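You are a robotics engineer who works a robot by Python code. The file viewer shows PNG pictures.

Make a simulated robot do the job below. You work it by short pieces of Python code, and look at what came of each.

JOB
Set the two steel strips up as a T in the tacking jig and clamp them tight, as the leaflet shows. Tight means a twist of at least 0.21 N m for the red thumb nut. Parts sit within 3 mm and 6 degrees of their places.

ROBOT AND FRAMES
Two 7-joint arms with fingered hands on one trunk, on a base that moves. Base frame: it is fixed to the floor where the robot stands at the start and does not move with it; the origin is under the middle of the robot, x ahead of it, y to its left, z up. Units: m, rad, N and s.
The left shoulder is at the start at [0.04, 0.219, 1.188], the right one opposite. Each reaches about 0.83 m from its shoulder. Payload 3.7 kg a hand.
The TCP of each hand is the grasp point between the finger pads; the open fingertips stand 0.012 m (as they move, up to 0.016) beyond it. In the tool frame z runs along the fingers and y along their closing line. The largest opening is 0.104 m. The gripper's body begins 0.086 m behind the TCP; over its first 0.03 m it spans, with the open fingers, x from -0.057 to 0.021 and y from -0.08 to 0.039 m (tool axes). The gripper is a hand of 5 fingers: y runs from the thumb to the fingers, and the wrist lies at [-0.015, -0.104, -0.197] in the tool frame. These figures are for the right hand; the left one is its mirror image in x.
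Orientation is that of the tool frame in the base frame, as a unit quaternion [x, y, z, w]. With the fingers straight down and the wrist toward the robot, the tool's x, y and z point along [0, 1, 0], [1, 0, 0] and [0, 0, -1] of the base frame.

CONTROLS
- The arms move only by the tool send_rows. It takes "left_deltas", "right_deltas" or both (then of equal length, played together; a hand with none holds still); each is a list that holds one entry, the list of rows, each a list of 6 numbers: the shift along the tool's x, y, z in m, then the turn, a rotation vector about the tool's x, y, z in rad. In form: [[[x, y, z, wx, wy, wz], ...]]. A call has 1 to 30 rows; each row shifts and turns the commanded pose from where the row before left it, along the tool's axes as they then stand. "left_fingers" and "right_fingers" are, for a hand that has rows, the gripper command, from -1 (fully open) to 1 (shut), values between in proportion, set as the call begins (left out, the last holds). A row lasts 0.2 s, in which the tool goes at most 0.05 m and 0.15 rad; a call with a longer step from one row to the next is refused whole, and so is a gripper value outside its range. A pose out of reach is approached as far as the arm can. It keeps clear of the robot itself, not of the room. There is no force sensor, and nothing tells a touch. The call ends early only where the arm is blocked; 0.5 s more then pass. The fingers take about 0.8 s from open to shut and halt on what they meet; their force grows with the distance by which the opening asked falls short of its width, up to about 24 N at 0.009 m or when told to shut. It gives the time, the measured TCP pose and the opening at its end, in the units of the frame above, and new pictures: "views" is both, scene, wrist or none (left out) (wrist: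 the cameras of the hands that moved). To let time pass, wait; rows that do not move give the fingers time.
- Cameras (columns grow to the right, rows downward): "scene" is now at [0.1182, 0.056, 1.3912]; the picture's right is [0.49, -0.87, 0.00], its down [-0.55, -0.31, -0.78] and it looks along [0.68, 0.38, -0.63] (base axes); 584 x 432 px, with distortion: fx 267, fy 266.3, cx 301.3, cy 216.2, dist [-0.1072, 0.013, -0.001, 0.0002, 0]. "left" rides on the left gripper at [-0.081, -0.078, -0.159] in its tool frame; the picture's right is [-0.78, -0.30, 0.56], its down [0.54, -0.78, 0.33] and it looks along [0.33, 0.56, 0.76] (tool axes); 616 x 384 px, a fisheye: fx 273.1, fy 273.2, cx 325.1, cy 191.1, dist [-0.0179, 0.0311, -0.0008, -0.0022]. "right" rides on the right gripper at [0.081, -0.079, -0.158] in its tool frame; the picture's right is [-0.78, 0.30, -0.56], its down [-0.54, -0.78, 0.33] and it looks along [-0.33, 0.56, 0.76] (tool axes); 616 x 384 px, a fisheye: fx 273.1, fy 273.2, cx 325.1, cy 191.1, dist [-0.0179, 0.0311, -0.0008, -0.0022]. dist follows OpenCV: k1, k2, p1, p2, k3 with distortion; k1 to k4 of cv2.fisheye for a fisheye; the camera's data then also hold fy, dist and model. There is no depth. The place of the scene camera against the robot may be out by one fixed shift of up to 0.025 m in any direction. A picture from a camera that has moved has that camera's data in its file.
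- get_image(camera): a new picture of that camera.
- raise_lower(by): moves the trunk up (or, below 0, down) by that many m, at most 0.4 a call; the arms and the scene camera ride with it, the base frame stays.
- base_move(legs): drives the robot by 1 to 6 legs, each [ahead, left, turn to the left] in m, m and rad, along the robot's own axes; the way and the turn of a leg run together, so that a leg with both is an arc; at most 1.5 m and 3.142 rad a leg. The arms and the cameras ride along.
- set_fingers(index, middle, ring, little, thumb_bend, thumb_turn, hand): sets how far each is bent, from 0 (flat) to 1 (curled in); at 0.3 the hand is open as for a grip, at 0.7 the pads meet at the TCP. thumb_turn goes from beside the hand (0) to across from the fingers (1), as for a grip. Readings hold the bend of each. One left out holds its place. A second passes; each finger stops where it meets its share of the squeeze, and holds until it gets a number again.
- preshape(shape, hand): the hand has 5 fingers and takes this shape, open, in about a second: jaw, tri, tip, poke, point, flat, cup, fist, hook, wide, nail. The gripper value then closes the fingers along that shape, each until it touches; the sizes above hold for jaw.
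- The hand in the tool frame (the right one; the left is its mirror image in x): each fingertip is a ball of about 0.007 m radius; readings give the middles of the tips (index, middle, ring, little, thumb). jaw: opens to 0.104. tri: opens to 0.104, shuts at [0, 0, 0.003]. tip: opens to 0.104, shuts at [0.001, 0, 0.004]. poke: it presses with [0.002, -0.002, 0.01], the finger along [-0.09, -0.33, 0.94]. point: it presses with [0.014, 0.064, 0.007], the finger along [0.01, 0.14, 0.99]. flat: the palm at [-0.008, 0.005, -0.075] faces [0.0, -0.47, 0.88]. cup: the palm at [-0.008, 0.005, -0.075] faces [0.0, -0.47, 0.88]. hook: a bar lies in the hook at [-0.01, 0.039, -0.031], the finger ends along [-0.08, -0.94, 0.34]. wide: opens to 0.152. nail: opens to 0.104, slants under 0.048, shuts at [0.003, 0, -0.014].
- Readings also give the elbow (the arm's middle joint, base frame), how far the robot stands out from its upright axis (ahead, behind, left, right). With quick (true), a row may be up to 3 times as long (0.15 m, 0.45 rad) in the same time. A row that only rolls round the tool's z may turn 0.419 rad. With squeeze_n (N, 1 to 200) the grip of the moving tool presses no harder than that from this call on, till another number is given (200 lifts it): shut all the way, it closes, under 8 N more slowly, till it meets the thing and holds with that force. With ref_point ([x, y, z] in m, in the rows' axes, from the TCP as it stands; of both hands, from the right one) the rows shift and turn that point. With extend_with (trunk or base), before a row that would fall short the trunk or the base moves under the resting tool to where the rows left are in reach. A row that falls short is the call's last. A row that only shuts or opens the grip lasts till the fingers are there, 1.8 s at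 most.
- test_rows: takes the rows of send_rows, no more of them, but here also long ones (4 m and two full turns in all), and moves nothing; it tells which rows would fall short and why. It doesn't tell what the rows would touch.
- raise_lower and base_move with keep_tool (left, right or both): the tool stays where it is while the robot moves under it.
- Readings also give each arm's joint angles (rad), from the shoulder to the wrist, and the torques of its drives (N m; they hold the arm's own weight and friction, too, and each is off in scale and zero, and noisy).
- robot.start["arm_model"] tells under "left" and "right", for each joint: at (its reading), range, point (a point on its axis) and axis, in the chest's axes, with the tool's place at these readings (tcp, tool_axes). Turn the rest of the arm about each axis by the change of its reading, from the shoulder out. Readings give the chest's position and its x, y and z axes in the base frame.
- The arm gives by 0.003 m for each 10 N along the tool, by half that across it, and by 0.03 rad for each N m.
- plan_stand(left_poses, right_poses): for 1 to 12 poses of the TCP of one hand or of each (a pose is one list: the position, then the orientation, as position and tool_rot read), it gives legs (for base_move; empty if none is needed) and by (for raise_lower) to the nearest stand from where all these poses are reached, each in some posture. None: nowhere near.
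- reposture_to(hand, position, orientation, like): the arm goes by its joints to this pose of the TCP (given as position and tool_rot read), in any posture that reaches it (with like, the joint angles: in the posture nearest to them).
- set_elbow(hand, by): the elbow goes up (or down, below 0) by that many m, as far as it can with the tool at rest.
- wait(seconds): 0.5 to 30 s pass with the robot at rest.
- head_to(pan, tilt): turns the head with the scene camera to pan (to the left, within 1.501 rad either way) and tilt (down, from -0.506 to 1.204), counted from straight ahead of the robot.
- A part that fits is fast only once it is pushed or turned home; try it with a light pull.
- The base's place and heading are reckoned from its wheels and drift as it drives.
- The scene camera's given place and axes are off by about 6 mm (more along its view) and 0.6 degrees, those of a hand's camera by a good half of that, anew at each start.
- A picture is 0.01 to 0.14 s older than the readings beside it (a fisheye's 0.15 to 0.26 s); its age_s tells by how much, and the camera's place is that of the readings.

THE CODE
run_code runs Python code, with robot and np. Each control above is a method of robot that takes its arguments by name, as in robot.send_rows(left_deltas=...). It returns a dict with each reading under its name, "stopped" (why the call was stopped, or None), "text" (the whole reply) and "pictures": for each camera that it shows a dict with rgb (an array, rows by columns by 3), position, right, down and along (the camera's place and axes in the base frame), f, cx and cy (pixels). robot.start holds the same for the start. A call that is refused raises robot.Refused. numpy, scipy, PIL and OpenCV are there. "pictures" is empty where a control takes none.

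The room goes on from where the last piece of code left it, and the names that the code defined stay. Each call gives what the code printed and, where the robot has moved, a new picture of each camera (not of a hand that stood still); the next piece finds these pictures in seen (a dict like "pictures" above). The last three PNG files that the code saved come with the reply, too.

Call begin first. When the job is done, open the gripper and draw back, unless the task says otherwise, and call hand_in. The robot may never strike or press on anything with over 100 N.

Request:
begin()

```text
The code runs in /workdir/runs/start0.
t: 0.0
left_position: [0.3608, 0.4873, 1.128]
left_tool_rot: [0.707, 0.707, 0.0, 0.001]
left_grip_width: 0.1035
left_shape: jaw
left_bend: [0.3, 0.3, 0.3, 0.3, 0.3, 0.97]
left_fingertips: [[-0.0056, 0.0579, 0.0028], [0.0108, 0.0586, 0.004], [0.0279, 0.0601, -0.0006], [0.0435, 0.0568, -0.0198], [0.001, -0.0592, 0.001]]
left_joint angles: [2.667, 0.038, 2.007, 1.93, 1.255, 1.019, 1.361]
left_joint torques: [9.06, -5.98, -3.0, -4.21, 0.46, 0.16, 0.03]
left_elbow: [0.1938, 0.2509, 1.4643]
right_position: [0.4263, 0.0169, 1.12]
right_tool_rot: [0.707, 0.707, -0.001, -0.001]
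right_grip_width: 0.1038
right_shape: jaw
right_bend: [0.3, 0.3, 0.3, 0.3, 0.3, 0.97]
right_fingertips: [[0.0061, 0.0581, 0.003], [-0.0111, 0.0591, 0.0036], [-0.0285, 0.0592, 0.0002], [-0.0429, 0.0573, -0.0189], [0.0005, -0.0589, 0.0019]]
right_joint angles: [1.868, 0.288, -1.424, 1.939, -1.871, 1.728, -1.539]
right_joint torques: [13.1, 1.27, 6.12, -1.33, -0.82, 0.05, -0.05]
right_elbow: [0.3351, -0.2914, 1.2774]
trunk travel left (down, up): [-0.425, 0.046]
robot x, y, heading: [-0.0006, -0.0026, -0.0]
stands out: [0.502, 0.326, 0.55, 0.346]
chest position: [0.002, 0.0016, 1.1885]
chest axes: [[1.0, 0.0, -0.0019], [0.0, 1.0, -0.0012], [0.0019, 0.0012, 1.0]]
head pan, tilt: [0.517, 0.677]
at 0 s; pictures: scene, right, left
```

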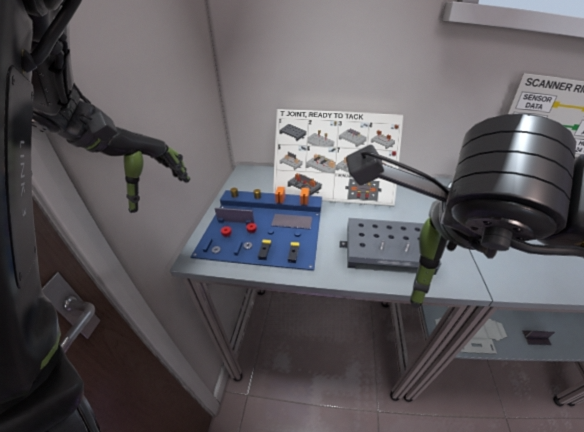

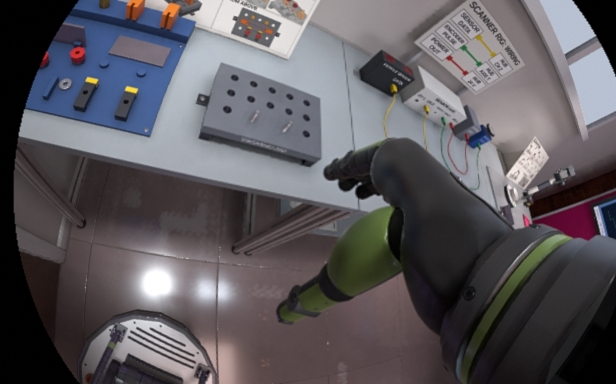

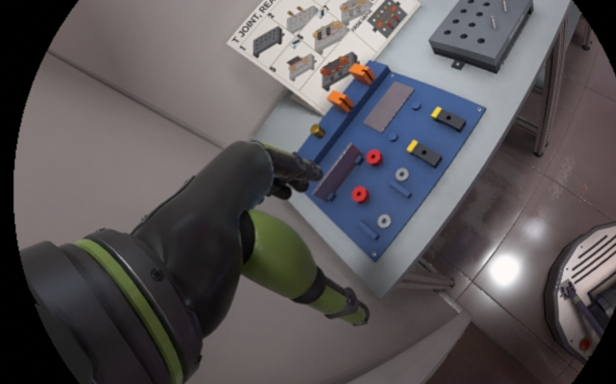

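```python
import cv2, json
from PIL import Image
S=robot.start
print(S.keys())
for k,p in S['pictures'].items():
    print(k,{a:(b if a!='rgb' else b.shape) for a,b in p.items()})
print(json.dumps(S['arm_model'],default=lambda x:np.array(x).tolist()))
def save(img,name,box=None,s=3):
    a=img['rgb'] if isinstance(img,dict) else img
    if box is not None:
        a=a[box[1]:box[3],box[0]:box[2]]
    a=cv2.resize(np.ascontiguousarray(a),None,fx=s,fy=s,interpolation=cv2.INTER_CUBIC)
    Image.fromarray(a).save(name)
save(S['pictures']['scene'],'a.png',(160,90,460,310),4)
```

```text
dict_keys(['stopped', 'text', 't', 'left_position', 'left_tool_rot', 'left_grip_width', 'left_shape', 'left_bend', 'left_fingertips', 'left_joint angles', 'left_joint torques', 'left_elbow', 'right_position', 'right_tool_rot', 'right_grip_width', 'right_shape', 'right_bend', 'right_fingertips', 'right_joint angles', 'right_joint torques', 'right_elbow', 'trunk travel left (down, up)', 'robot x, y, heading', 'stands out', 'chest position', 'chest axes', 'head pan, tilt', 'pictures', 'arm_model'])
scene {'position': array([0.1182, 0.056 , 1.3912]), 'right': array([ 4.939e-01, -8.695e-01,  1.000e-04]), 'down': array([-0.5458, -0.3101, -0.7784]), 'along': array([ 0.6768,  0.3844, -0.6278]), 'f': 267.0, 'cx': 301.3, 'cy': 216.2, 'fy': 266.3, 'dist': array([-0.1072,  0.013 , -0.001 ,  0.0002,  0.    ]), 'model': 'radial', 'age_s': 0.02, 'rgb': (432, 584, 3)}
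right {'position': array([0.3496, 0.1004, 1.2778]), 'right': array([ 0.2965, -0.7757,  0.5571]), 'down': array([-0.7773, -0.535 , -0.3312]), 'along': array([ 0.555 , -0.3348, -0.7615]), 'f': 273.1, 'cx': 325.1, 'cy': 191.1, 'fy': 273.2, 'dist': array([-0.0179,  0.0311, -0.0008, -0.0022]), 'model': 'fisheye', 'age_s': 0.17, 'rgb': (384, 616, 3)}
left {'position': array([0.2858, 0.4042, 1.2869]), 'right': array([-0.298 , -0.7764, -0.5554]), 'down': array([-0.7763,  0.5357, -0.3324]), 'along': array([ 0.5556,  0.332 , -0.7623]), 'f': 273.1, 'cx': 325.1, 'cy': 191.1, 'fy': 273.2, 'dist': array([-0.0179,  0.0311, -0.0008, -0.0022]), 'model': 'fisheye', 'age_s': 0.18, 'rgb': (384, 616, 3)}
{"left": {"at": [2.66616, 0.03927, 2.00783, 1.93068, 1.25419, 1.0191, 1.36205], "range": [[-1.15192, 2.96706], [-0.40143, 2.56563], [-2.56563, 2.56563], [0.03491, 2.51327], [-2.86234, 2.86234], [-2.00713, 2.00713], [-3.00197, 3.00197]], "point": [[0.0377, 0.1492, 0.0008], [0.0377, 0.2177, 0.0009], [0.0811, 0.2214, 0.0856], [0.1895, 0.2479, 0.2785], [0.2171, 0.3332, 0.2447], [0.2523, 0.4993, 0.1406], [0.2856, 0.4993, 0.0968]], "axis": [[0.0, -1.0, -0.0012], [-0.89, -0.0005, 0.456], [-0.4557, -0.0382, -0.8893], [-0.8139, 0.4225, 0.3989], [-0.1769, -0.8341, 0.5225], [-0.7793, -0.2055, -0.592], [-0.6047, -0.0013, 0.7965]], "slides": [false, false, false, false, false, false, false], "tcp": [0.3575, 0.4846, -0.0563], "tool_axes": [[0.0007, 1.0, 0.0021], [1.0, -0.0007, 0.0036], [0.0036, 0.0021, -1.0]]}, "right": {"at": [1.86715, 0.28798, -1.42436, 1.93819, -1.87152, 1.72735, -1.53973], "range": [[-1.15192, 2.96706], [-0.40143, 2.56563], [-2.56563, 2.56563], [0.03491, 2.51327], [-2.86234, 2.86234], [-2.00713, 2.00713], [-3.00197, 3.00197]], "point": [[0.0377, -0.152, 0.0005], [0.0377, -0.2206, 0.0004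], [0.1249, -0.2476, 0.0272], [0.333, -0.2918, 0.0941], [0.3406, -0.1978, 0.111], [0.317, -0.0013, 0.1323], [0.3502, -0.0012, 0.0885]], "axis": [[0.0, -1.0, -0.0012], [0.2938, 0.0011, -0.9559], [0.9165, -0.2844, 0.2814], [-0.3303, -0.141, 0.9333], [-0.1185, 0.9872, 0.1072], [-0.7966, -0.0301, -0.6038], [0.6041, 0.0011, -0.7969]], "slides": [false, false, false, false, false, false, false], "tcp": [0.422, 0.014, -0.0646], "tool_axes": [[0.0002, 1.0, 0.0015], [1.0, -0.0002, 0.0028], [0.0028, 0.0015, -1.0]]}}
at 0 s; pictures: a.png
```

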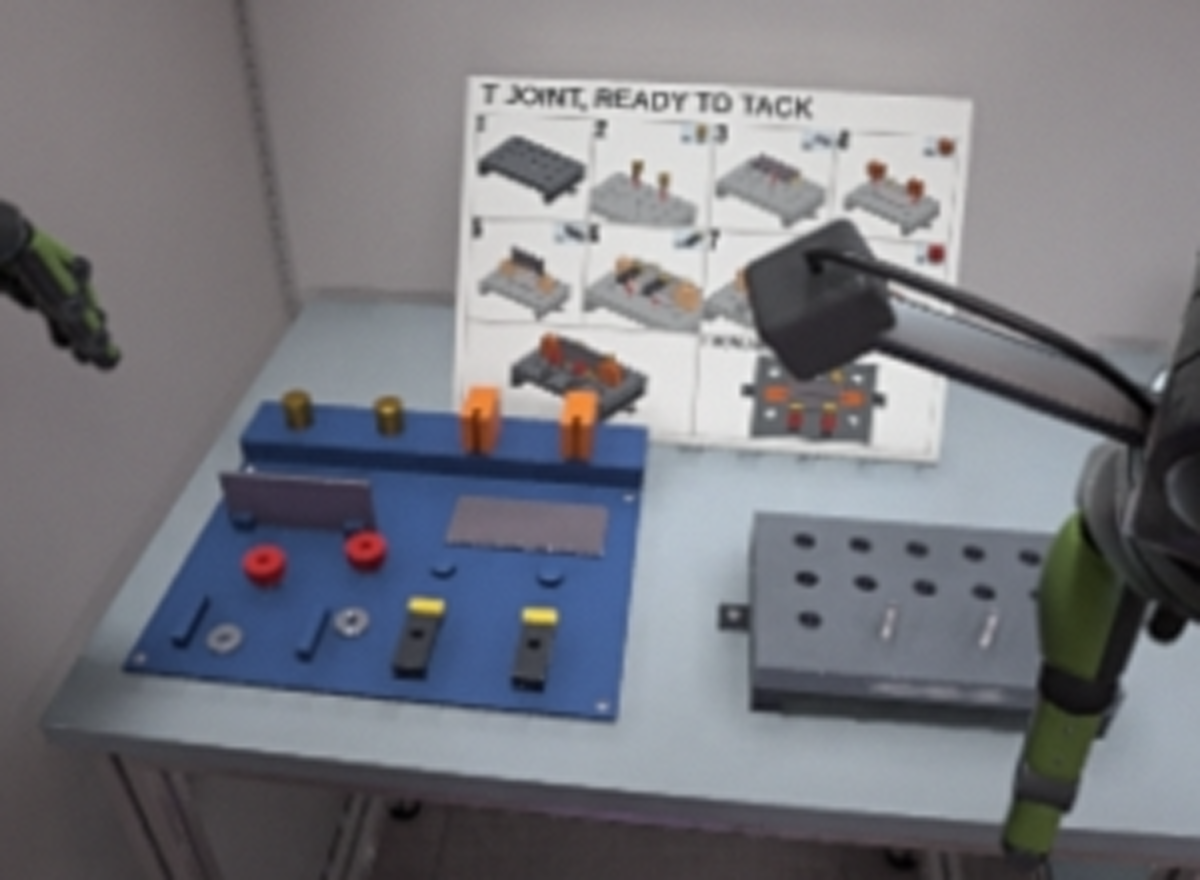

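```python
from scipy.spatial.transform import Rotation as R
from scipy.optimize import least_squares
np.set_printoptions(precision=4,suppress=True,linewidth=150)
def K(p): return np.array([[p['f'],0,p['cx']],[0,p.get('fy',p['f']),p['cy']],[0,0,1.]])
def CR(p):
    M=np.stack([p['right'],p['down'],p['along']],1).astype(float)
    u,s,vt=np.linalg.svd(M); return u@vt
def ray(p,uv):
    uv=np.array(uv,float).reshape(-1,1,2)
    if p['model']=='fisheye':
        n=cv2.fisheye.undistortPoints(uv,K(p),np.array(p['dist'],float).reshape(4,1))
    else:
        n=cv2.undistortPointsIter(uv,K(p),np.array(p['dist'],float),None,None,(3,50,1e-9)) if hasattr(cv2,'undistortPointsIter') else cv2.undistortPoints(uv,K(p),np.array(p['dist'],float))
    n=n.reshape(-1,2); d=np.c_[n,np.ones(len(n))]@CR(p).T
    d/=np.linalg.norm(d,axis=1)[:,None]
    return d[0] if len(d)==1 else d
def proj(p,X):
    X=np.array(X,float).reshape(-1,3); c=(X-p['position'])@CR(p)
    if p['model']=='fisheye':
        r=np.hypot(c[:,0],c[:,1]); th=np.arctan2(r,c[:,2]); k=p['dist']
        td=th*(1+k[0]*th**2+k[1]*th**4+k[2]*th**6+k[3]*th**8); s=td/np.maximum(r,1e-12)
        uv=np.c_[c[:,0]*s*p['f']+p['cx'],c[:,1]*s*p['fy']+p['cy']]
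    else:
        x=c[:,0]/c[:,2];y=c[:,1]/c[:,2];k=p['dist'];r2=x*x+y*y
        rad=1+k[0]*r2+k[1]*r2**2+k[4]*r2**3
        xd=x*rad+2*k[2]*x*y+k[3]*(r2+2*x*x); yd=y*rad+k[2]*(r2+2*y*y)+2*k[3]*x*y
        uv=np.c_[xd*p['f']+p['cx'],yd*p['fy']+p['cy']]
    return uv[0] if len(uv)==1 else uv
def onz(p,uv,z):
    d=ray(p,uv); o=np.array(p['position'])
    if d.ndim==1: return o+d*(z-o[2])/d[2]
    return o+d*((z-o[2])/d[:,2])[:,None]
def tri(obs):
    A=np.zeros((3,3));b=np.zeros(3)
    for p,uv in obs:
        d=ray(p,uv);M=np.eye(3)-np.outer(d,d);A+=M;b+=M@p['position']
    X=np.linalg.solve(A,b)
    return X,[np.round(proj(p,X)-uv,1).tolist() for p,uv in obs]
P0=S['pictures']
sc,rc,lc=P0['scene'],P0['right'],P0['left']
print('tray near right screw',tri([(sc,(310.5,266.5)),(rc,(146,129)),(lc,(480,110))]))
print('tray near left screw',tri([(sc,(195,254.7)),(lc,(374,254))]))
print('jig tab',tri([(sc,(343.5,244)),(rc,(203,100)),(lc,(458,65))]))
print('red',tri([(sc,(251.5,227)),(rc,(78,53)),(lc,(374,157))]))
print('leaflet TL',tri([(sc,(277,109)),(lc,(226,43))]))
for uv in [(171,271),(236,162),(492,304),(452,290)]:
    print(uv,onz(sc,uv,0.8))
```

```text
tray near right screw (array([0.5393, 0.2565, 0.8635]), [[3.7, -4.9], [-2.8, 4.4], [0.4, 4.5]])
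tray near left screw (array([0.416 , 0.5509, 0.8583]), [[4.1, -3.0], [1.3, 7.7]])
jig tab (array([0.6577, 0.2155, 0.8619]), [[2.6, -4.0], [-2.3, 2.6], [1.2, 3.4]])
red (array([0.5713, 0.4683, 0.8823]), [[4.1, -3.7], [-3.1, 2.7], [0.6, 5.0]])
leaflet TL (array([0.8371, 0.5543, 1.1356]), [[-0.2, -1.3], [1.7, 0.9]])
(171, 271) [0.3505 0.6198 0.8   ]
(236, 162) [0.9612 0.8941 0.8   ]
(492, 304) [ 0.6818 -0.2015  0.8   ]
(452, 290) [ 0.679  -0.0957  0.8   ]
at 0 s; pictures: none, as the robot has not moved
```

```python
print('tray near right screw',tri([(rc,(146,129)),(lc,(480,110))]))
print('jig tab',tri([(rc,(203,100)),(lc,(458,65))]))
print('red',tri([(rc,(78,53)),(lc,(374,157))]))
save(lc,'a.png',(210,0,560,300),3)
save(rc,'b.png',(10,0,360,200),3)
r=robot.head_to(pan=1.1,tilt=0.9)
save(r['pictures']['scene'],'c.png',None,2)
r=robot.head_to(pan=-0.3,tilt=0.9)
print(r['text'])
```

```text
tray near right screw (array([0.5431, 0.2542, 0.8728]), [[-0.3, 0.6], [-0.4, -0.5]])
jig tab (array([0.6611, 0.2141, 0.8684]), [[0.1, -0.1], [0.1, 0.1]])
red (array([0.5763, 0.4636, 0.8884]), [[0.1, -0.2], [0.2, 0.2]])
t: 3.3
left_position: [0.3612, 0.4871, 1.1281]
left_tool_rot: [0.707, 0.707, -0.001, 0.001]
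left_grip_width: 0.1035
left_shape: jaw
left_bend: [0.3, 0.3, 0.3, 0.3, 0.3, 0.97]
left_fingertips: [[-0.0056, 0.0579, 0.0028], [0.0108, 0.0586, 0.004], [0.0279, 0.0601, -0.0006], [0.0435, 0.0568, -0.0198], [0.001, -0.0592, 0.001]]
left_joint angles: [2.665, 0.038, 2.007, 1.929, 1.253, 1.021, 1.365]
left_joint torques: [9.04, -5.61, -3.27, -4.36, 0.49, 0.18, 0.04]
left_elbow: [0.1921, 0.2495, 1.4658]
right_position: [0.4265, 0.0168, 1.1199]
right_tool_rot: [0.707, 0.707, -0.001, 0.0]
right_grip_width: 0.1038
right_shape: jaw
right_bend: [0.3, 0.3, 0.3, 0.3, 0.3, 0.97]
right_fingertips: [[0.0061, 0.0581, 0.003], [-0.0111, 0.0591, 0.0036], [-0.0285, 0.0592, 0.0002], [-0.0429, 0.0573, -0.0189], [0.0005, -0.0589, 0.0019]]
right_joint angles: [1.868, 0.288, -1.424, 1.937, -1.871, 1.728, -1.541]
right_joint torques: [12.69, 1.06, 5.77, -1.43, -0.81, 0.04, -0.05]
right_elbow: [0.3351, -0.2914, 1.2774]
trunk travel left (down, up): [-0.425, 0.046]
robot x, y, heading: [-0.0006, -0.0026, -0.0]
stands out: [0.503, 0.326, 0.55, 0.346]
chest position: [0.002, 0.0016, 1.1885]
chest axes: [[1.0, 0.0, -0.0019], [0.0, 1.0, -0.0012], [0.0019, 0.0012, 1.0]]
head pan, tilt: [-0.298, 0.899]
at 3 s; pictures: scene, a.png, b.png, c.png
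```

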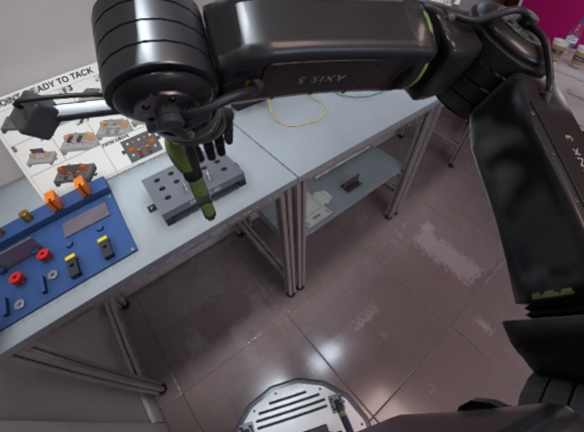

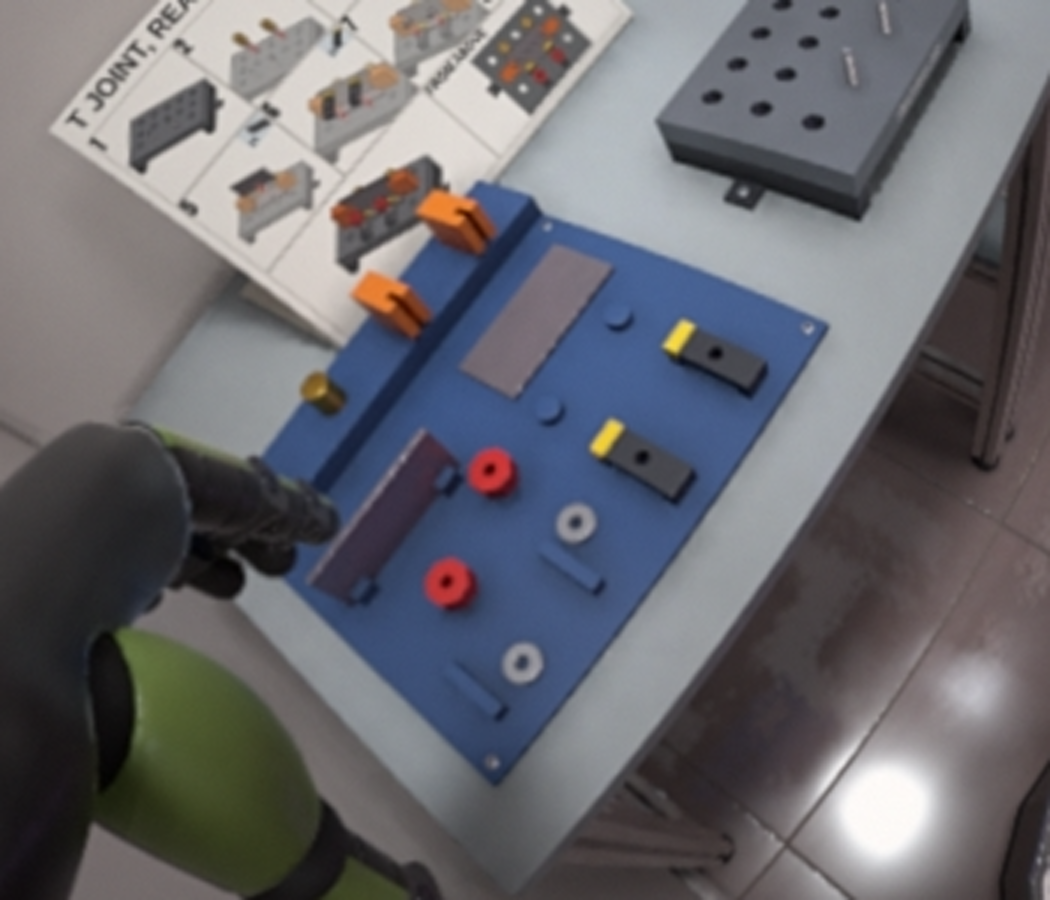

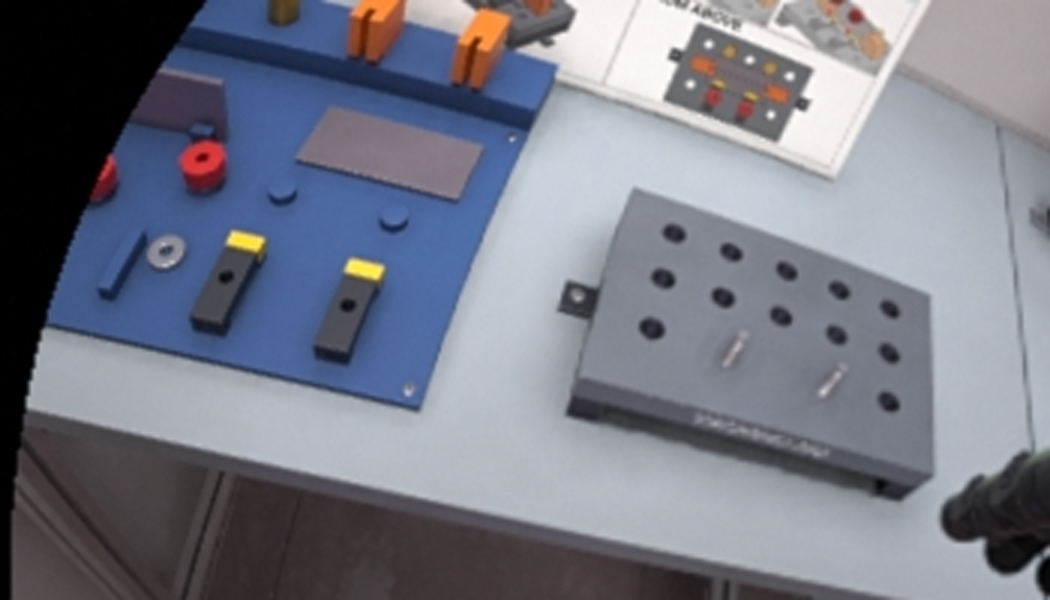

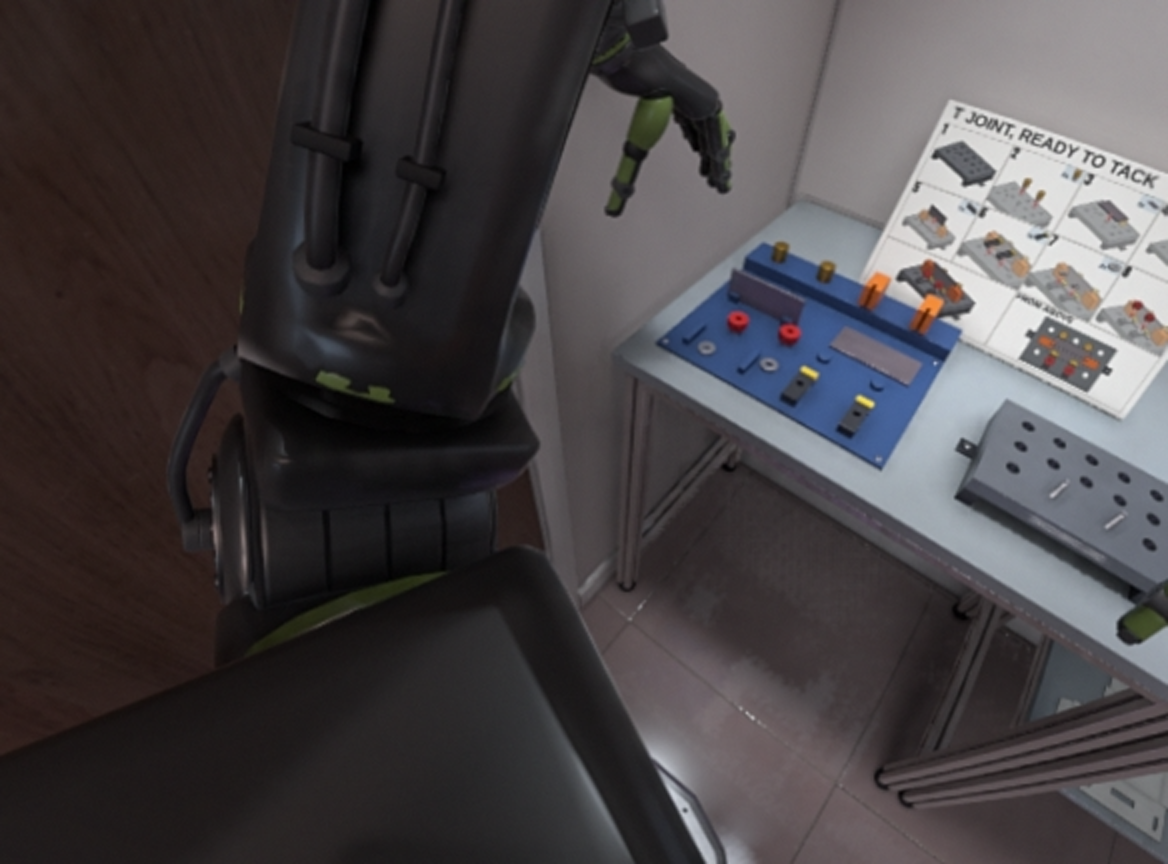

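```python
import time
ZT=0.868
a=onz(lc,(210+515/3,892/3),ZT); b=onz(lc,(210+1040/3,120/3),ZT); print('edge L',a,b)
a2=onz(rc,(10+30/3,412/3),ZT); b2=onz(rc,(10+960/3,598/3),ZT); print('edge R',a2,b2)
for x,y in [(a,b),(a2,b2),(a,b2)]:
    d=y-x; print(np.degrees(np.arctan2(d[0],-d[1])))
th=np.radians(21)
def uv_(X): return np.array([X[0]*np.cos(th)+X[1]*np.sin(th),-X[0]*np.sin(th)+X[1]*np.cos(th),X[2]])
print('corner',uv_(a),uv_(b2))
print('tray',[uv_(onz(lc,(210+x/3,y/3),0.872)) for x,y in [(497,782),(828,326),(545,213)]])
print('leaflet BR',uv_(onz(rc,(10+833/3,178/3),ZT)))
print('leaflet TL',uv_(tri([(sc,(277,109)),(lc,(227,43))])[0]))
print('wall floor',uv_(onz(sc,(213,420),0)),uv_(onz(sc,(228,385),0)))
print('legs',uv_(onz(sc,(237,379),0)),uv_(onz(sc,(395,398),0)),uv_(onz(sc,(408,399),0)))
for v in (0.45,0.5,0.55,0.6):
    d=ray(sc,(85,325)); o=sc['position']; t=(v-uv_(o)[1])/uv_(d)[1]; print('handle',uv_(o+t*d))
print('jig',[uv_(onz(rc,(10+x/3,y/3),0.9)) for x,y in [(636,190),(930,296),(933,473),(578,380)]])
```

```text
edge L [0.3535 0.5608 0.868 ] [0.5736 0.0071 0.868 ]
edge R [0.4045 0.4278 0.868 ] [ 0.6385 -0.0959  0.868 ]
21.683727168474913
24.07452386515879
23.46109249835122
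corner [0.531  0.3969 0.868 ] [ 0.5617 -0.3184  0.868 ]
tray [array([0.581 , 0.3607, 0.872 ]), array([0.5891, 0.0348, 0.872 ]), array([0.824 , 0.0374, 0.872 ])]
leaflet BR [ 0.9026 -0.1966  0.868 ]
leaflet TL [0.9772 0.2167 1.1356]
wall floor [0.3462 0.4393 0.    ] [0.5046 0.4219 0.    ]
legs [0.5397 0.3877 0.    ] [ 0.5607 -0.3671  0.    ] [ 0.5621 -0.4282  0.    ]
handle [0.2928 0.45   0.9418]
handle [0.3112 0.5    0.8907]
handle [0.3297 0.55   0.8397]
handle [0.3481 0.6    0.7886]
jig [array([ 0.7698, -0.0473,  0.9   ]), array([ 0.7782, -0.2721,  0.9   ]), array([ 0.6271, -0.276 ,  0.9   ]), array([ 0.6154, -0.0495,  0.9   ])]
at 3 s; pictures: none, as the robot has not moved
```

```python
TH=np.radians(22.5)
RW=R.from_euler('z',TH).as_matrix()   # work frame axes in base
def b2w(v): return RW.T@np.asarray(v,float)
def w2b(v): return RW@np.asarray(v,float)
def picw(p):
    q=dict(p)
    for k in ('position','right','down','along'): q[k]=b2w(p[k])
    return q
ST={'last':None}
LOG=[]
def upd(r):
    if 'left_position' in r: ST['last']=r
    return r
upd(r)
def pose(h,r=None):
    r=r or ST['last']
    return b2w(r[h+'_position']), RW.T@R.from_quat(r[h+'_tool_rot']).as_matrix()
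DOWN=np.array([[0,1,0],[1,0,0],[0,0,-1.]])
def Rz(d): return R.from_euler('z',d,degrees=True).as_matrix()
def Rx(d): return R.from_euler('x',d,degrees=True).as_matrix()
def Ry(d): return R.from_euler('y',d,degrees=True).as_matrix()
def ori(yaw=0,pitch=0,roll=0):
    # pitch>0: fingers point forward ; 
    return Rz(yaw)@Ry(-pitch)@Rx(roll)@DOWN
def mkrows(p0,R0,p1,R1,step=0.03,astep=0.12,n=None):
    rv=R.from_matrix(R0.T@R1).as_rotvec(); d=np.asarray(p1)-p0
    if n is None: n=max(1,int(np.ceil(max(np.linalg.norm(d)/step,np.linalg.norm(rv)/astep)-1e-9)))
    rows=[];Rc=R0.copy();dR=R.from_rotvec(rv/n).as_matrix()
    for i in range(n):
        rows.append([float(x) for x in list(Rc.T@d/n)+list(rv/n)]);Rc=Rc@dR
    return rows
CMD={h:pose(h) for h in('left','right')}
def show(h=None):
    r=ST['last']
    for hh in ([h] if h else ['left','right']):
        p,M=pose(hh); e=R.from_matrix(M@CMD[hh][1].T).as_rotvec()
        print(hh,'p',p,'err mm',np.round((p-CMD[hh][0])*1000,1),'deg',np.round(np.degrees(e),1),'w',r[hh+'_grip_width'],'q',r[hh+'_joint angles'],'elb',np.round(b2w(r[hh+'_elbow']),2))
p,M=CMD['left']; rowsL=mkrows(p,M,b2w([0.38,0.25,1.13]),M,n=10)
p,M=CMD['right']; rowsR=mkrows(p,M,b2w([0.38,-0.22,1.13]),M,n=10)
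t=robot.test_rows(left_deltas=[rowsL],right_deltas=[rowsR]); print(t)
r=upd(robot.send_rows(left_deltas=[rowsL],right_deltas=[rowsR]))
print(r['text'])
```

```text
{'stopped': None, 'text': "left hand would fall short: row 8, 9, 10 (row 8: the arm would meet the robot's body; short by 0.005 m and 0.0 rad; another posture of the arm reaches the last pose; with extend_with the robot looks for a place from which the rows are in reach)\nleft fingertips at the last pose, as now bent (base frame): [[0.437, 0.243, 1.128], [0.438, 0.26, 1.127], [0.439, 0.277, 1.131], [0.436, 0.292, 1.15], [0.32, 0.249, 1.129]]\nright fingertips at the last pose, as now bent (base frame): [[0.436, -0.215, 1.129], [0.437, -0.232, 1.128], [0.437, -0.249, 1.132], [0.435, -0.264, 1.151], [0.319, -0.221, 1.13]]", 'left hand would fall short': "row 8, 9, 10 (row 8: the arm would meet the robot's body; short by 0.005 m and 0.0 rad; another posture of the arm reaches the last pose; with extend_with the robot looks for a place from which the rows are in reach)", 'left fingertips at the last pose, as now bent (base frame)': [[0.437, 0.243, 1.128], [0.438, 0.26, 1.127], [0.439, 0.277, 1.131], [0.436, 0.292, 1.15], [0.32, 0.249, 1.129]], 'right fingertips at the last pose, as now bent (base frame)': [[0.436, -0.215, 1.129], [0.437, -0.232, 1.128], [0.437, -0.249, 1.132], [0.435, -0.264, 1.151], [0.319, -0.221, 1.13]], 'pictures': {}}
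t: 6.1
left_position: [0.3752, 0.3007, 1.1317]
left_tool_rot: [0.708, 0.707, -0.001, 0.0]
left_grip_width: 0.1035
left_shape: jaw
left_bend: [0.3, 0.3, 0.3, 0.3, 0.3, 0.97]
left_fingertips: [[-0.0056, 0.0579, 0.0028], [0.0108, 0.0586, 0.004], [0.0279, 0.0601, -0.0006], [0.0435, 0.0568, -0.0198], [0.001, -0.0592, 0.001]]
left_joint angles: [2.962, -0.342, 2.491, 2.3, 1.292, 0.71, 1.651]
left_joint torques: [7.96, -0.08, -3.41, -4.02, 0.29, 0.03, 0.06]
left_elbow: [0.1075, 0.126, 1.4832]
left hand out of reach, approached as far as the arm can: row 8 (row 8: the arm would meet the robot's body; short by 0.006 m and 0.0 rad)
right_position: [0.3884, -0.1758, 1.1299]
right_tool_rot: [0.707, 0.707, -0.001, -0.001]
right_grip_width: 0.1038
right_shape: jaw
right_bend: [0.3, 0.3, 0.3, 0.3, 0.3, 0.97]
right_fingertips: [[0.0061, 0.0581, 0.003], [-0.0111, 0.0591, 0.0036], [-0.0285, 0.0592, 0.0002], [-0.0429, 0.0573, -0.0189], [0.0005, -0.0589, 0.0019]]
right_joint angles: [1.857, 0.951, -1.299, 2.318, -1.738, 1.693, -1.815]
right_joint torques: [9.9, -1.5, 5.03, -1.97, -0.85, -0.25, -0.07]
right_elbow: [0.2298, -0.4672, 1.2474]
left joints allow a turn about the tool's z of: [3.142, 0.0]
right joints allow a turn about the tool's z of: [5.236, -0.873]
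trunk travel left (down, up): [-0.425, 0.046]
robot x, y, heading: [-0.0006, -0.0026, -0.0]
stands out: [0.464, 0.327, 0.363, 0.536]
chest position: [0.0006, -0.0007, 1.1864]
chest axes: [[1.0, 0.0, -0.0012], [0.0, 1.0, 0.0009], [0.0012, -0.0009, 1.0]]
head pan, tilt: [-0.298, 0.899]
at 6 s; pictures: scene, right, left
```

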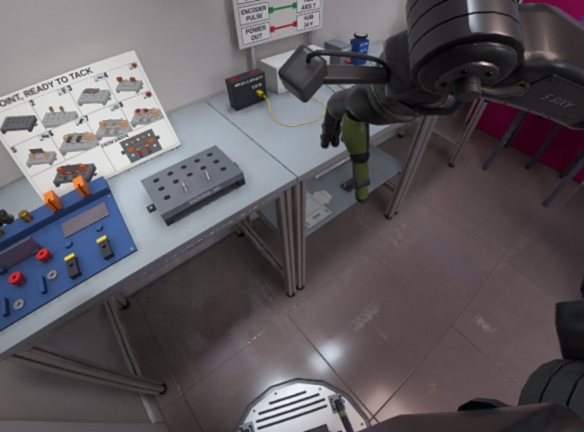

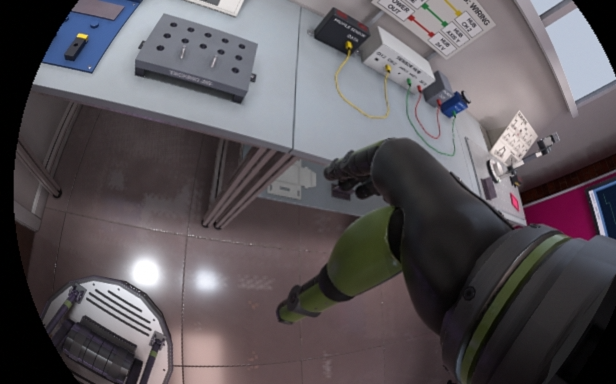

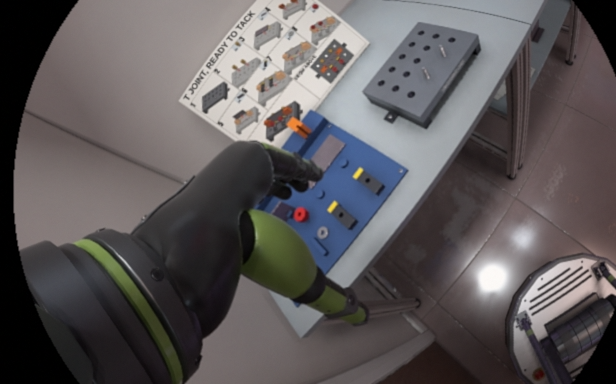

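```python
AM={h:{k:np.array(v,float) for k,v in S['arm_model'][h].items()} for h in('left','right')}
def rotm(a,t):
    a=a/np.linalg.norm(a);Kx=np.array([[0,-a[2],a[1]],[a[2],0,-a[0]],[-a[1],a[0],0]])
    return np.eye(3)+np.sin(t)*Kx+(1-np.cos(t))*Kx@Kx
def fk(h,q,full=False):
    m=AM[h];Rc=np.eye(3);t=np.zeros(3);pts=[];axs=[]
    for i in range(7):
        pts.append(Rc@m['point'][i]+t);axs.append(Rc@m['axis'][i])
        Ri=rotm(m['axis'][i],q[i]-m['at'][i]);ti=m['point'][i]-Ri@m['point'][i]
        t=Rc@ti+t;Rc=Rc@Ri
    p=Rc@m['tcp']+t;M=Rc@m['tool_axes'].T
    return (p,M,np.array(pts),np.array(axs)) if full else (p,M)
def chest(r=None):
    r=r or ST['last']; return b2w(r['chest position']), RW.T@np.array(r['chest axes']).T
for h in('left','right'):
    c,C=chest();p,M,pts,_=fk(h,ST['last'][h+'_joint angles'],True);print(c+C@p,pose(h)[0],R.from_matrix((C@M).T@pose(h)[1]).as_rotvec(),c+C@pts[3],b2w(ST['last'][h+'_elbow']))
def ik(h,p,M,q0,c,C,elb=None,w=0.02,it=60):
    pl=C.T@(np.asarray(p)-c);Ml=C.T@M;q=np.array(q0,float);lo,hi=AM[h]['range'].T
    for k in range(it):
        pp,MM,pts,ax=fk(h,q,True)
        e=np.r_[pl-pp,0.3*R.from_matrix(Ml@MM.T).as_rotvec()]
        if np.linalg.norm(e)<1e-4: break
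        J=np.r_[np.cross(ax,pp-pts).T,0.3*ax.T]
        free=np.ones(7,bool)
        for _ in range(3):
            Jf=J*free
            dq=Jf.T@np.linalg.solve(Jf@Jf.T+1e-4*np.eye(6),e)
            bad=((q<=lo+0.031)&(dq<0))|((q>=hi-0.031)&(dq>0))
            if not (bad&free).any(): break
            free&=~bad
        m=np.abs(dq).max()
        if m>0.3:dq*=0.3/m
        q=np.clip(q+dq,lo+0.03,hi-0.03)
    return q,np.linalg.norm(e),c+C@pts[3]
rng=np.random.default_rng(0)
def sols(h,p,M,c,C,n=30):
    out=[];lo,hi=AM[h]['range'].T
    for i in range(n):
        q,e,el=ik(h,p,M,rng.uniform(lo,hi),c,C)
        if e<1e-3: out.append((np.minimum(q-lo,hi-q).min(),q,el))
    out.sort(key=lambda x:-x[0]);return out
for h in('left','right'):
    print(h,fk(h,np.zeros(7),True)[2])
c=np.array([0.2,-0.08,1.19]);C=np.eye(3)
for name,h,p,yaw in [('pin','left',(0.84,0.31,0.92),0),('washer','left',(0.62,0.29,0.88),0),('clamp','left',(0.62,0.08,0.88),0),('clamp','left',(0.62,0.08,0.88),-90),('jigR','left',(0.7,-0.24,0.92),0),('jigR','left',(0.7,-0.24,0.92),-45),('jigR','left',(0.7,-0.24,0.92),-90),('post','right',(0.84,0.07,0.92),0),('post','right',(0.84,0.07,0.92),90),('jigL','right',(0.7,-0.08,0.92),0),('jigL','right',(0.7,-0.08,0.92),90)]:
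    s=sols(h,p,ori(yaw),c,C,20);print(name,h,yaw,len(s))
    for x in s[:3]:print('   ',round(x[0],2),np.round(x[1],2),np.round(x[2],2))
```

```text
[0.4582 0.1345 1.1321] [0.4617 0.1342 1.1317] [ 0.0016 -0.0034 -0.0001] [0.1461 0.0709 1.4825] [0.1475 0.0753 1.4832]
[ 0.2881 -0.3094  1.1302] [ 0.2916 -0.3111  1.1299] [ 0.0018 -0.0003  0.0011] [ 0.032  -0.5203  1.2478] [ 0.0335 -0.5196  1.2474]
left [[ 0.0377  0.1492  0.0008]
 [ 0.0377  0.2177  0.0009]
 [ 0.0379  0.2179 -0.0944]
 [ 0.0582  0.2182 -0.3163]
 [ 0.0384  0.2182 -0.41  ]
 [ 0.0388  0.2184 -0.6092]
 [ 0.0389  0.2185 -0.6642]]
right [[ 0.0377 -0.152   0.0005]
 [ 0.0377 -0.2206  0.0004]
 [ 0.0379 -0.2204 -0.0947]
 [ 0.0583 -0.2201 -0.3168]
 [ 0.0385 -0.22   -0.4105]
 [ 0.0389 -0.2198 -0.6096]
 [ 0.0389 -0.2197 -0.6645]]
pin left 0 13
    1.09 [ 1.35  0.89 -1.44  1.13  1.28 -0.85  0.31] [0.45 0.37 1.15]
    0.66 [ 0.84  0.46 -0.06  1.13  0.47 -1.35 -0.14] [0.46 0.28 1.02]
    0.24 [ 1.58 -0.16  1.86  1.13  2.05  1.    1.93] [0.55 0.11 1.19]
washer left 0 9
    0.37 [-0.78  1.84  0.23  2.08  0.71 -0.59  1.23] [0.31 0.44 1.24]
    0.22 [-0.06  0.91  0.09  2.08 -2.38  1.28 -2.78] [0.25 0.39 1.  ]
    0.11 [-0.71  2.12 -0.03  2.08 -2.75  0.42 -1.37] [0.36 0.41 1.3 ]
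clamp left 0 8
    0.28 [ 1.08  0.9  -1.46  2.24  0.53 -1.4   1.39] [0.43 0.37 1.09]
    0.28 [ 1.35  0.89 -1.76  2.24  0.57 -1.31  1.55] [0.45 0.37 1.14]
    0.27 [ 1.8   0.74 -2.29  2.24 -2.54  1.1  -1.27] [0.48 0.34 1.23]
clamp left -90 9
    0.74 [ 1.29  0.96 -1.57  1.78 -1.26  0.94  2.2 ] [0.43 0.39 1.14]
    0.7 [ 0.77  0.83 -0.85  1.78 -1.56  1.3   2.26] [0.4  0.36 1.04]
    0.64 [ 0.71  0.79 -0.76  1.78  1.53 -1.36 -0.88] [0.4  0.35 1.03]
jigR left 0 8
    0.16 [ 1.69 -0.24 -1.98  1.27 -2.01  1.19 -1.44] [0.54 0.04 1.22]
    0.15 [ 1.02 -0.25 -1.13  1.27  0.24 -1.65  1.16] [0.5  0.04 1.04]
    0.03 [ 0.82 -0.37 -0.87  1.27 -0.09 -1.67  0.91] [0.46 0.01 1.  ]
jigR left -45 8
    0.41 [ 1.52  0.01 -1.75  1.35 -2.02  0.87 -2.38] [0.55 0.12 1.17]
    0.41 [ 1.53  0.01 -1.76  1.35  1.13 -0.86  0.77] [0.55 0.12 1.17]
    0.4 [ 1.21 -0.   -1.33  1.36 -2.3   1.15 -2.6 ] [0.54 0.12 1.08]
jigR left -90 7
    0.35 [ 1.54 -0.05 -1.81  1.   -1.04  0.83  2.41] [0.55 0.1  1.18]
    0.35 [ 1.55 -0.05 -1.82  1.   -1.02  0.82  2.4 ] [0.55 0.1  1.18]
    0.34 [ 1.24 -0.07 -1.24  1.    1.48 -1.14 -0.65] [0.54 0.1  1.1 ]
post right 0 0
post right 90 0
jigL right 0 5
    0.39 [ 1.88  0.17 -2.18  1.76 -2.1   1.04 -1.29] [ 0.54 -0.34  1.27]
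    0.23 [ 1.09  0.28 -1.25  1.76 -2.63  1.64 -1.89] [ 0.52 -0.37  1.05]
    0.05 [ 0.46 -0.35 -0.38  1.76 -0.39 -1.7   0.29] [ 0.39 -0.18  0.93]
jigL right 90 7
    0.69 [ 1.56  0.41 -1.8   1.38 -1.06  0.85  2.31] [ 0.54 -0.41  1.18]
    0.64 [ 1.04  0.31 -0.95  1.38  1.4  -1.37 -0.73] [ 0.51 -0.38  1.05]
    0.61 [ 1.37  0.42 -1.5   1.38 -1.32  1.02  2.4 ] [ 0.53 -0.41  1.13]
at 6 s; pictures: none, as the robot has not moved
```

```python
d=w2b([0.10,-0.12,0])
r=upd(robot.base_move(legs=[[float(d[0]),float(d[1]),0],[0,0,float(TH)]]))
print(r['stopped'],r['robot x, y, heading'],b2w(r['chest position']))
CMD={h:pose(h) for h in('left','right')}
show()
r=upd(robot.head_to(pan=0.15,tilt=0.65))
```

```text
None [0.1434, -0.0724, 0.388] [ 0.1036 -0.1241  1.188 ]
left p [0.4791 0.1746 1.1322] err mm [0. 0. 0.] deg [0. 0. 0.] w 0.1035 q [2.964, -0.342, 2.489, 2.302, 1.292, 0.71, 1.651] elb [ 0.21 -0.    1.48]
right p [ 0.4886 -0.3008  1.1295] err mm [0. 0. 0.] deg [0. 0. 0.] w 0.1036 q [1.857, 0.951, -1.299, 2.318, -1.738, 1.693, -1.813] elb [ 0.33 -0.59  1.24]
at 10 s; pictures: scene, right, left
```

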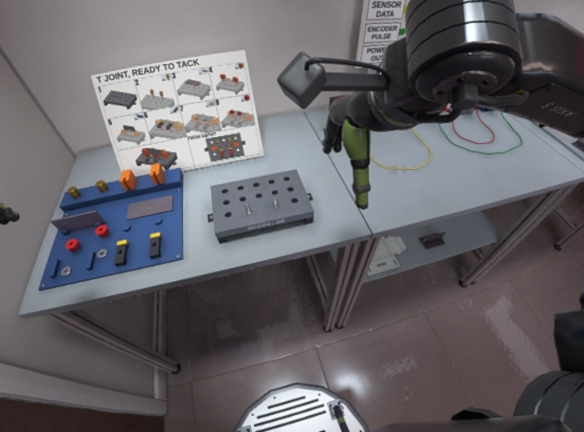

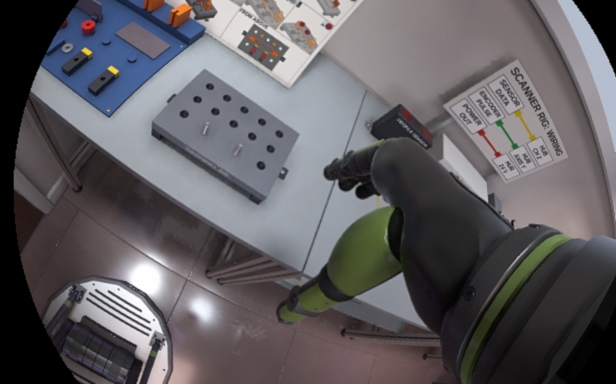

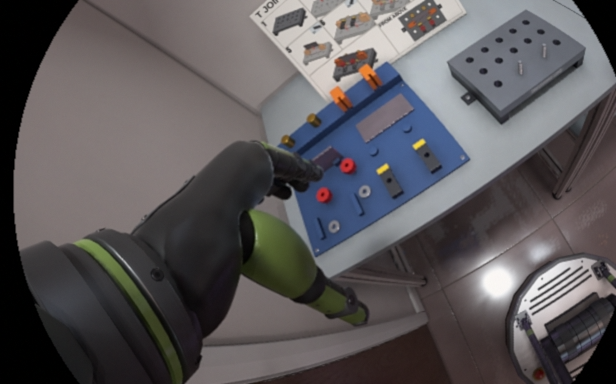

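```python
r=upd(robot.base_move(legs=[[0.11,0,0]]))
print(r['stopped'],r['robot x, y, heading'],b2w(r['chest position']))
CMD={h:pose(h) for h in('left','right')}
show()
def pics(cams=('scene','left','right')):
    out={}
    for c in cams:
        x=robot.get_image(camera=c); out[c]=picw(x['pictures'][c])
    return out
def go(h,p=None,M=None,step=0.03,astep=0.12,n=None,g=None,sq=None,test=True,hold=0,v=True):
    p0,M0=CMD[h]
    p=p0 if p is None else np.array(p,float); M=M0 if M is None else M
    rows=mkrows(p0,M0,p,M,step,astep,n)+[[0.]*6]*hold
    for i in range(0,len(rows),30):
        kw={h+'_deltas':[rows[i:i+30]]}
        if test:
            t=robot.test_rows(**kw)
            if 'fall short' in t['text'] : print('NOT SENT',t['text'][:400]); return False
        if g is not None: kw[h+'_fingers']=float(g)
        if sq is not None: kw['squeeze_n']=sq
        r=upd(robot.send_rows(**kw))
        if r['stopped'] or 'out of reach' in r['text']:
            print('STOP',r['stopped'],[l for l in r['text'].split('\n') if 'reach' in l or 'block' in l]); CMD[h]=pose(h); show(h); return False
    CMD[h]=(p,M)
    if v: show(h)
    return True
P=pics()
for k in P: print(k,P[k]['position'])
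save(P['scene'],'a.png',None,2)
```

```text
None [0.241, -0.0339, 0.378] [ 0.2139 -0.1242  1.1863]
left p [0.5901 0.1734 1.1306] err mm [0. 0. 0.] deg [0. 0. 0.] w 0.1035 q [2.964, -0.342, 2.489, 2.302, 1.29, 0.71, 1.651] elb [ 0.32 -0.    1.48]
right p [ 0.5975 -0.3025  1.129 ] err mm [0. 0. 0.] deg [0. 0. 0.] w 0.1036 q [1.857, 0.951, -1.297, 2.32, -1.737, 1.695, -1.813] elb [ 0.44 -0.59  1.25]
scene [ 0.3262 -0.1521  1.369 ]
left [0.5111 0.0918 1.289 ]
right [ 0.5216 -0.2184  1.2883]
at 12 s; pictures: scene, right, left, a.png
```

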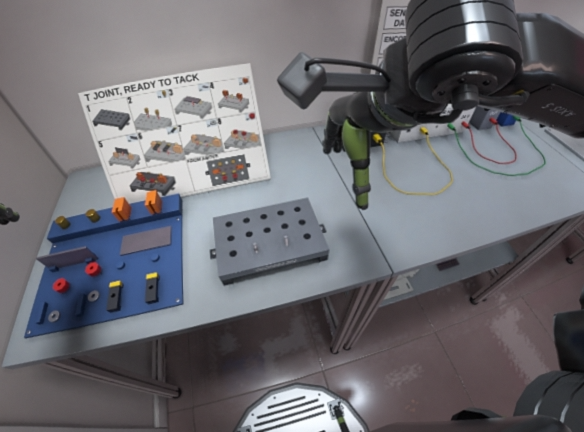

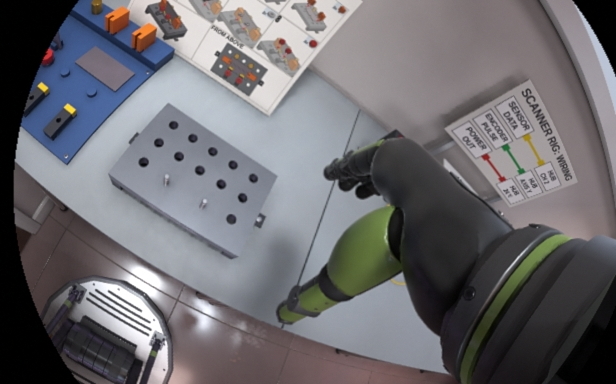

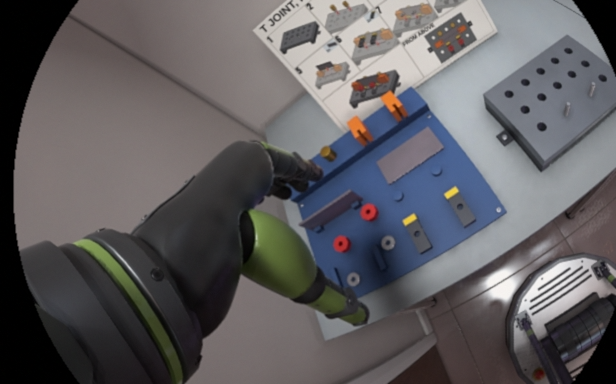

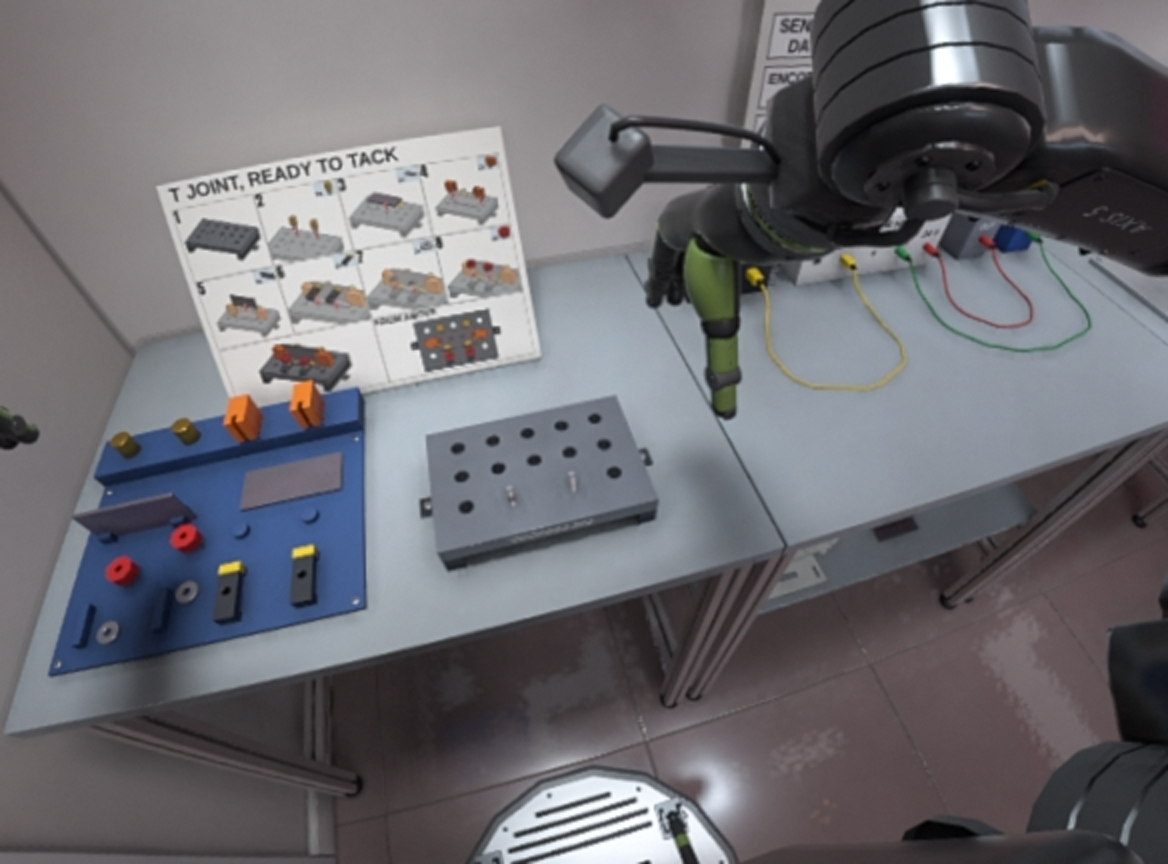

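```python
sc,lc,rc=P['scene'],P['left'],P['right']
print('TL',tri([(sc,(78.5,93)),(lc,(253,31))]))
print('BR',tri([(sc,(270,178.5)),(lc,(498,31)),(rc,(269,113))]),tri([(lc,(498,31)),(rc,(269,113))]))
print('jig BL',tri([(lc,(485,93)),(rc,(170,104))]),tri([(sc,(213,217)),(lc,(485,93)),(rc,(170,104))]))
print('tray NR',tri([(lc,(499,210)),(rc,(67,158))]))
d=ray(sc,(250,63.5)); print('TR',[sc['position']+d*(u-sc['position'][0])/d[0] for u in (0.96,0.98,1.0)])
print('wall/floor',onz(sc,(163,400),0),onz(sc,(163,380),0),onz(sc,(153,400),0))
print('table corner',onz(sc,(3,366),0.868),onz(sc,(68,174),0.868),onz(lc,(323,339),0.868))
print(ST['last']['text'])
```

```text
TL (array([0.9914, 0.1708, 1.1357]), [[-1.2, -2.1], [2.1, 1.5]])
BR (array([ 0.8908, -0.2259,  0.8725]), [[0.2, -5.8], [0.3, 2.9], [-3.4, 3.9]]) (array([ 0.8932, -0.2269,  0.8815]), [[-0.7, -0.9], [-0.7, 1.0]])
jig BL (array([ 0.7665, -0.0771,  0.9075]), [[-0.1, -0.1], [-0.1, 0.1]]) (array([ 0.7624, -0.0721,  0.9026]), [[2.8, -5.9], [-0.4, 4.7], [-4.1, 1.8]])
tray NR (array([0.6059, 0.0198, 0.8627]), [[0.1, 0.2], [0.1, -0.2]])
TR [array([ 0.96  , -0.2169,  1.1419]), array([ 0.98  , -0.2189,  1.1347]), array([ 1.    , -0.221 ,  1.1275])]
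wall/floor [0.5482 0.4296 0.    ] [0.6342 0.427  0.    ] [0.5579 0.4758 0.    ]
table corner [0.5231 0.3794 0.868 ] [1.0838 0.3825 0.868 ] [0.5525 0.3828 0.868 ]
t: 11.7
left_position: [0.4788, 0.386, 1.1306]
left_tool_rot: [0.56, 0.828, -0.001, 0.0]
left_grip_width: 0.1035
left_shape: jaw
left_bend: [0.3, 0.3, 0.3, 0.3, 0.3, 0.97]
left_fingertips: [[-0.0056, 0.0579, 0.0028], [0.0108, 0.0586, 0.004], [0.0279, 0.0601, -0.0006], [0.0435, 0.0568, -0.0198], [0.001, -0.0592, 0.001]]
left_joint angles: [2.964, -0.342, 2.489, 2.302, 1.29, 0.71, 1.651]
left_joint torques: [7.79, -0.21, -3.31, -4.06, 0.27, -0.01, -0.01]
left_elbow: [0.2967, 0.1204, 1.4837]
right_position: [0.6678, -0.0508, 1.129]
right_tool_rot: [0.56, 0.828, -0.002, -0.002]
right_grip_width: 0.1036
right_shape: jaw
right_bend: [0.3, 0.3, 0.3, 0.3, 0.3, 0.97]
right_fingertips: [[0.0061, 0.0581, 0.003], [-0.0111, 0.0591, 0.0036], [-0.0285, 0.0592, 0.0002], [-0.0429, 0.0573, -0.0189], [0.0005, -0.0589, 0.0019]]
right_joint angles: [1.857, 0.951, -1.297, 2.32, -1.737, 1.695, -1.813]
right_joint torques: [9.9, -0.19, 5.68, -1.59, -0.68, -0.08, 0.02]
right_elbow: [0.6306, -0.3768, 1.2487]
trunk travel left (down, up): [-0.424, 0.047]
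robot x, y, heading: [0.241, -0.0339, 0.378]
stands out: [0.464, 0.327, 0.363, 0.536]
chest position: [0.2451, -0.0329, 1.1863]
chest axes: [[0.9279, 0.3729, -0.002], [-0.3729, 0.9279, 0.0009], [0.0022, -0.0001, 1.0]]
head pan, tilt: [-0.272, 0.883]
at 12 s; pictures: none, as the robot has not moved
```

```python
CAMT={'right':np.array([0.081,-0.079,-0.158]),'left':np.array([-0.081,-0.078,-0.159])}
M=ori(15,10);cam=np.array([0.73,-0.12,1.15]);p=cam-M@CAMT['right'];print(p)
go('right',p,M,g=0.9)
robot.wait(seconds=0.5)
A=pics(['right'])['right']
def rectify(p,O,ex,ey,w,h,res):
    xs=np.arange(0,w,res);ys=np.arange(0,h,res)
    G=np.asarray(O)+xs[None,:,None]*np.asarray(ex)+ys[:,None,None]*np.asarray(ey)
    uv=proj(p,G.reshape(-1,3)).reshape(len(ys),len(xs),2).astype(np.float32)
    return cv2.remap(p['rgb'],uv[...,0],uv[...,1],cv2.INTER_CUBIC)
LO=np.array([0.995,0.18,1.15]);lex=np.array([0,-1.,0]);ley=np.array([-0.1,0,-0.265]);ley/=np.linalg.norm(ley)
Image.fromarray(rectify(A,LO,lex,ley,0.42,0.31,0.0003)).save('a.png')
```

```text
[ 0.8526 -0.171   1.0081]
right p [ 0.8511 -0.1694  1.0099] err mm [-1.6  1.6  1.8] deg [-0.3 -0.2 -0.1] w 0.0053 q [1.525, 0.41, -1.503, 1.426, -2.238, 1.038, -2.243] elb [ 0.55 -0.46  1.18]
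at 15 s; pictures: scene, right, a.png
```

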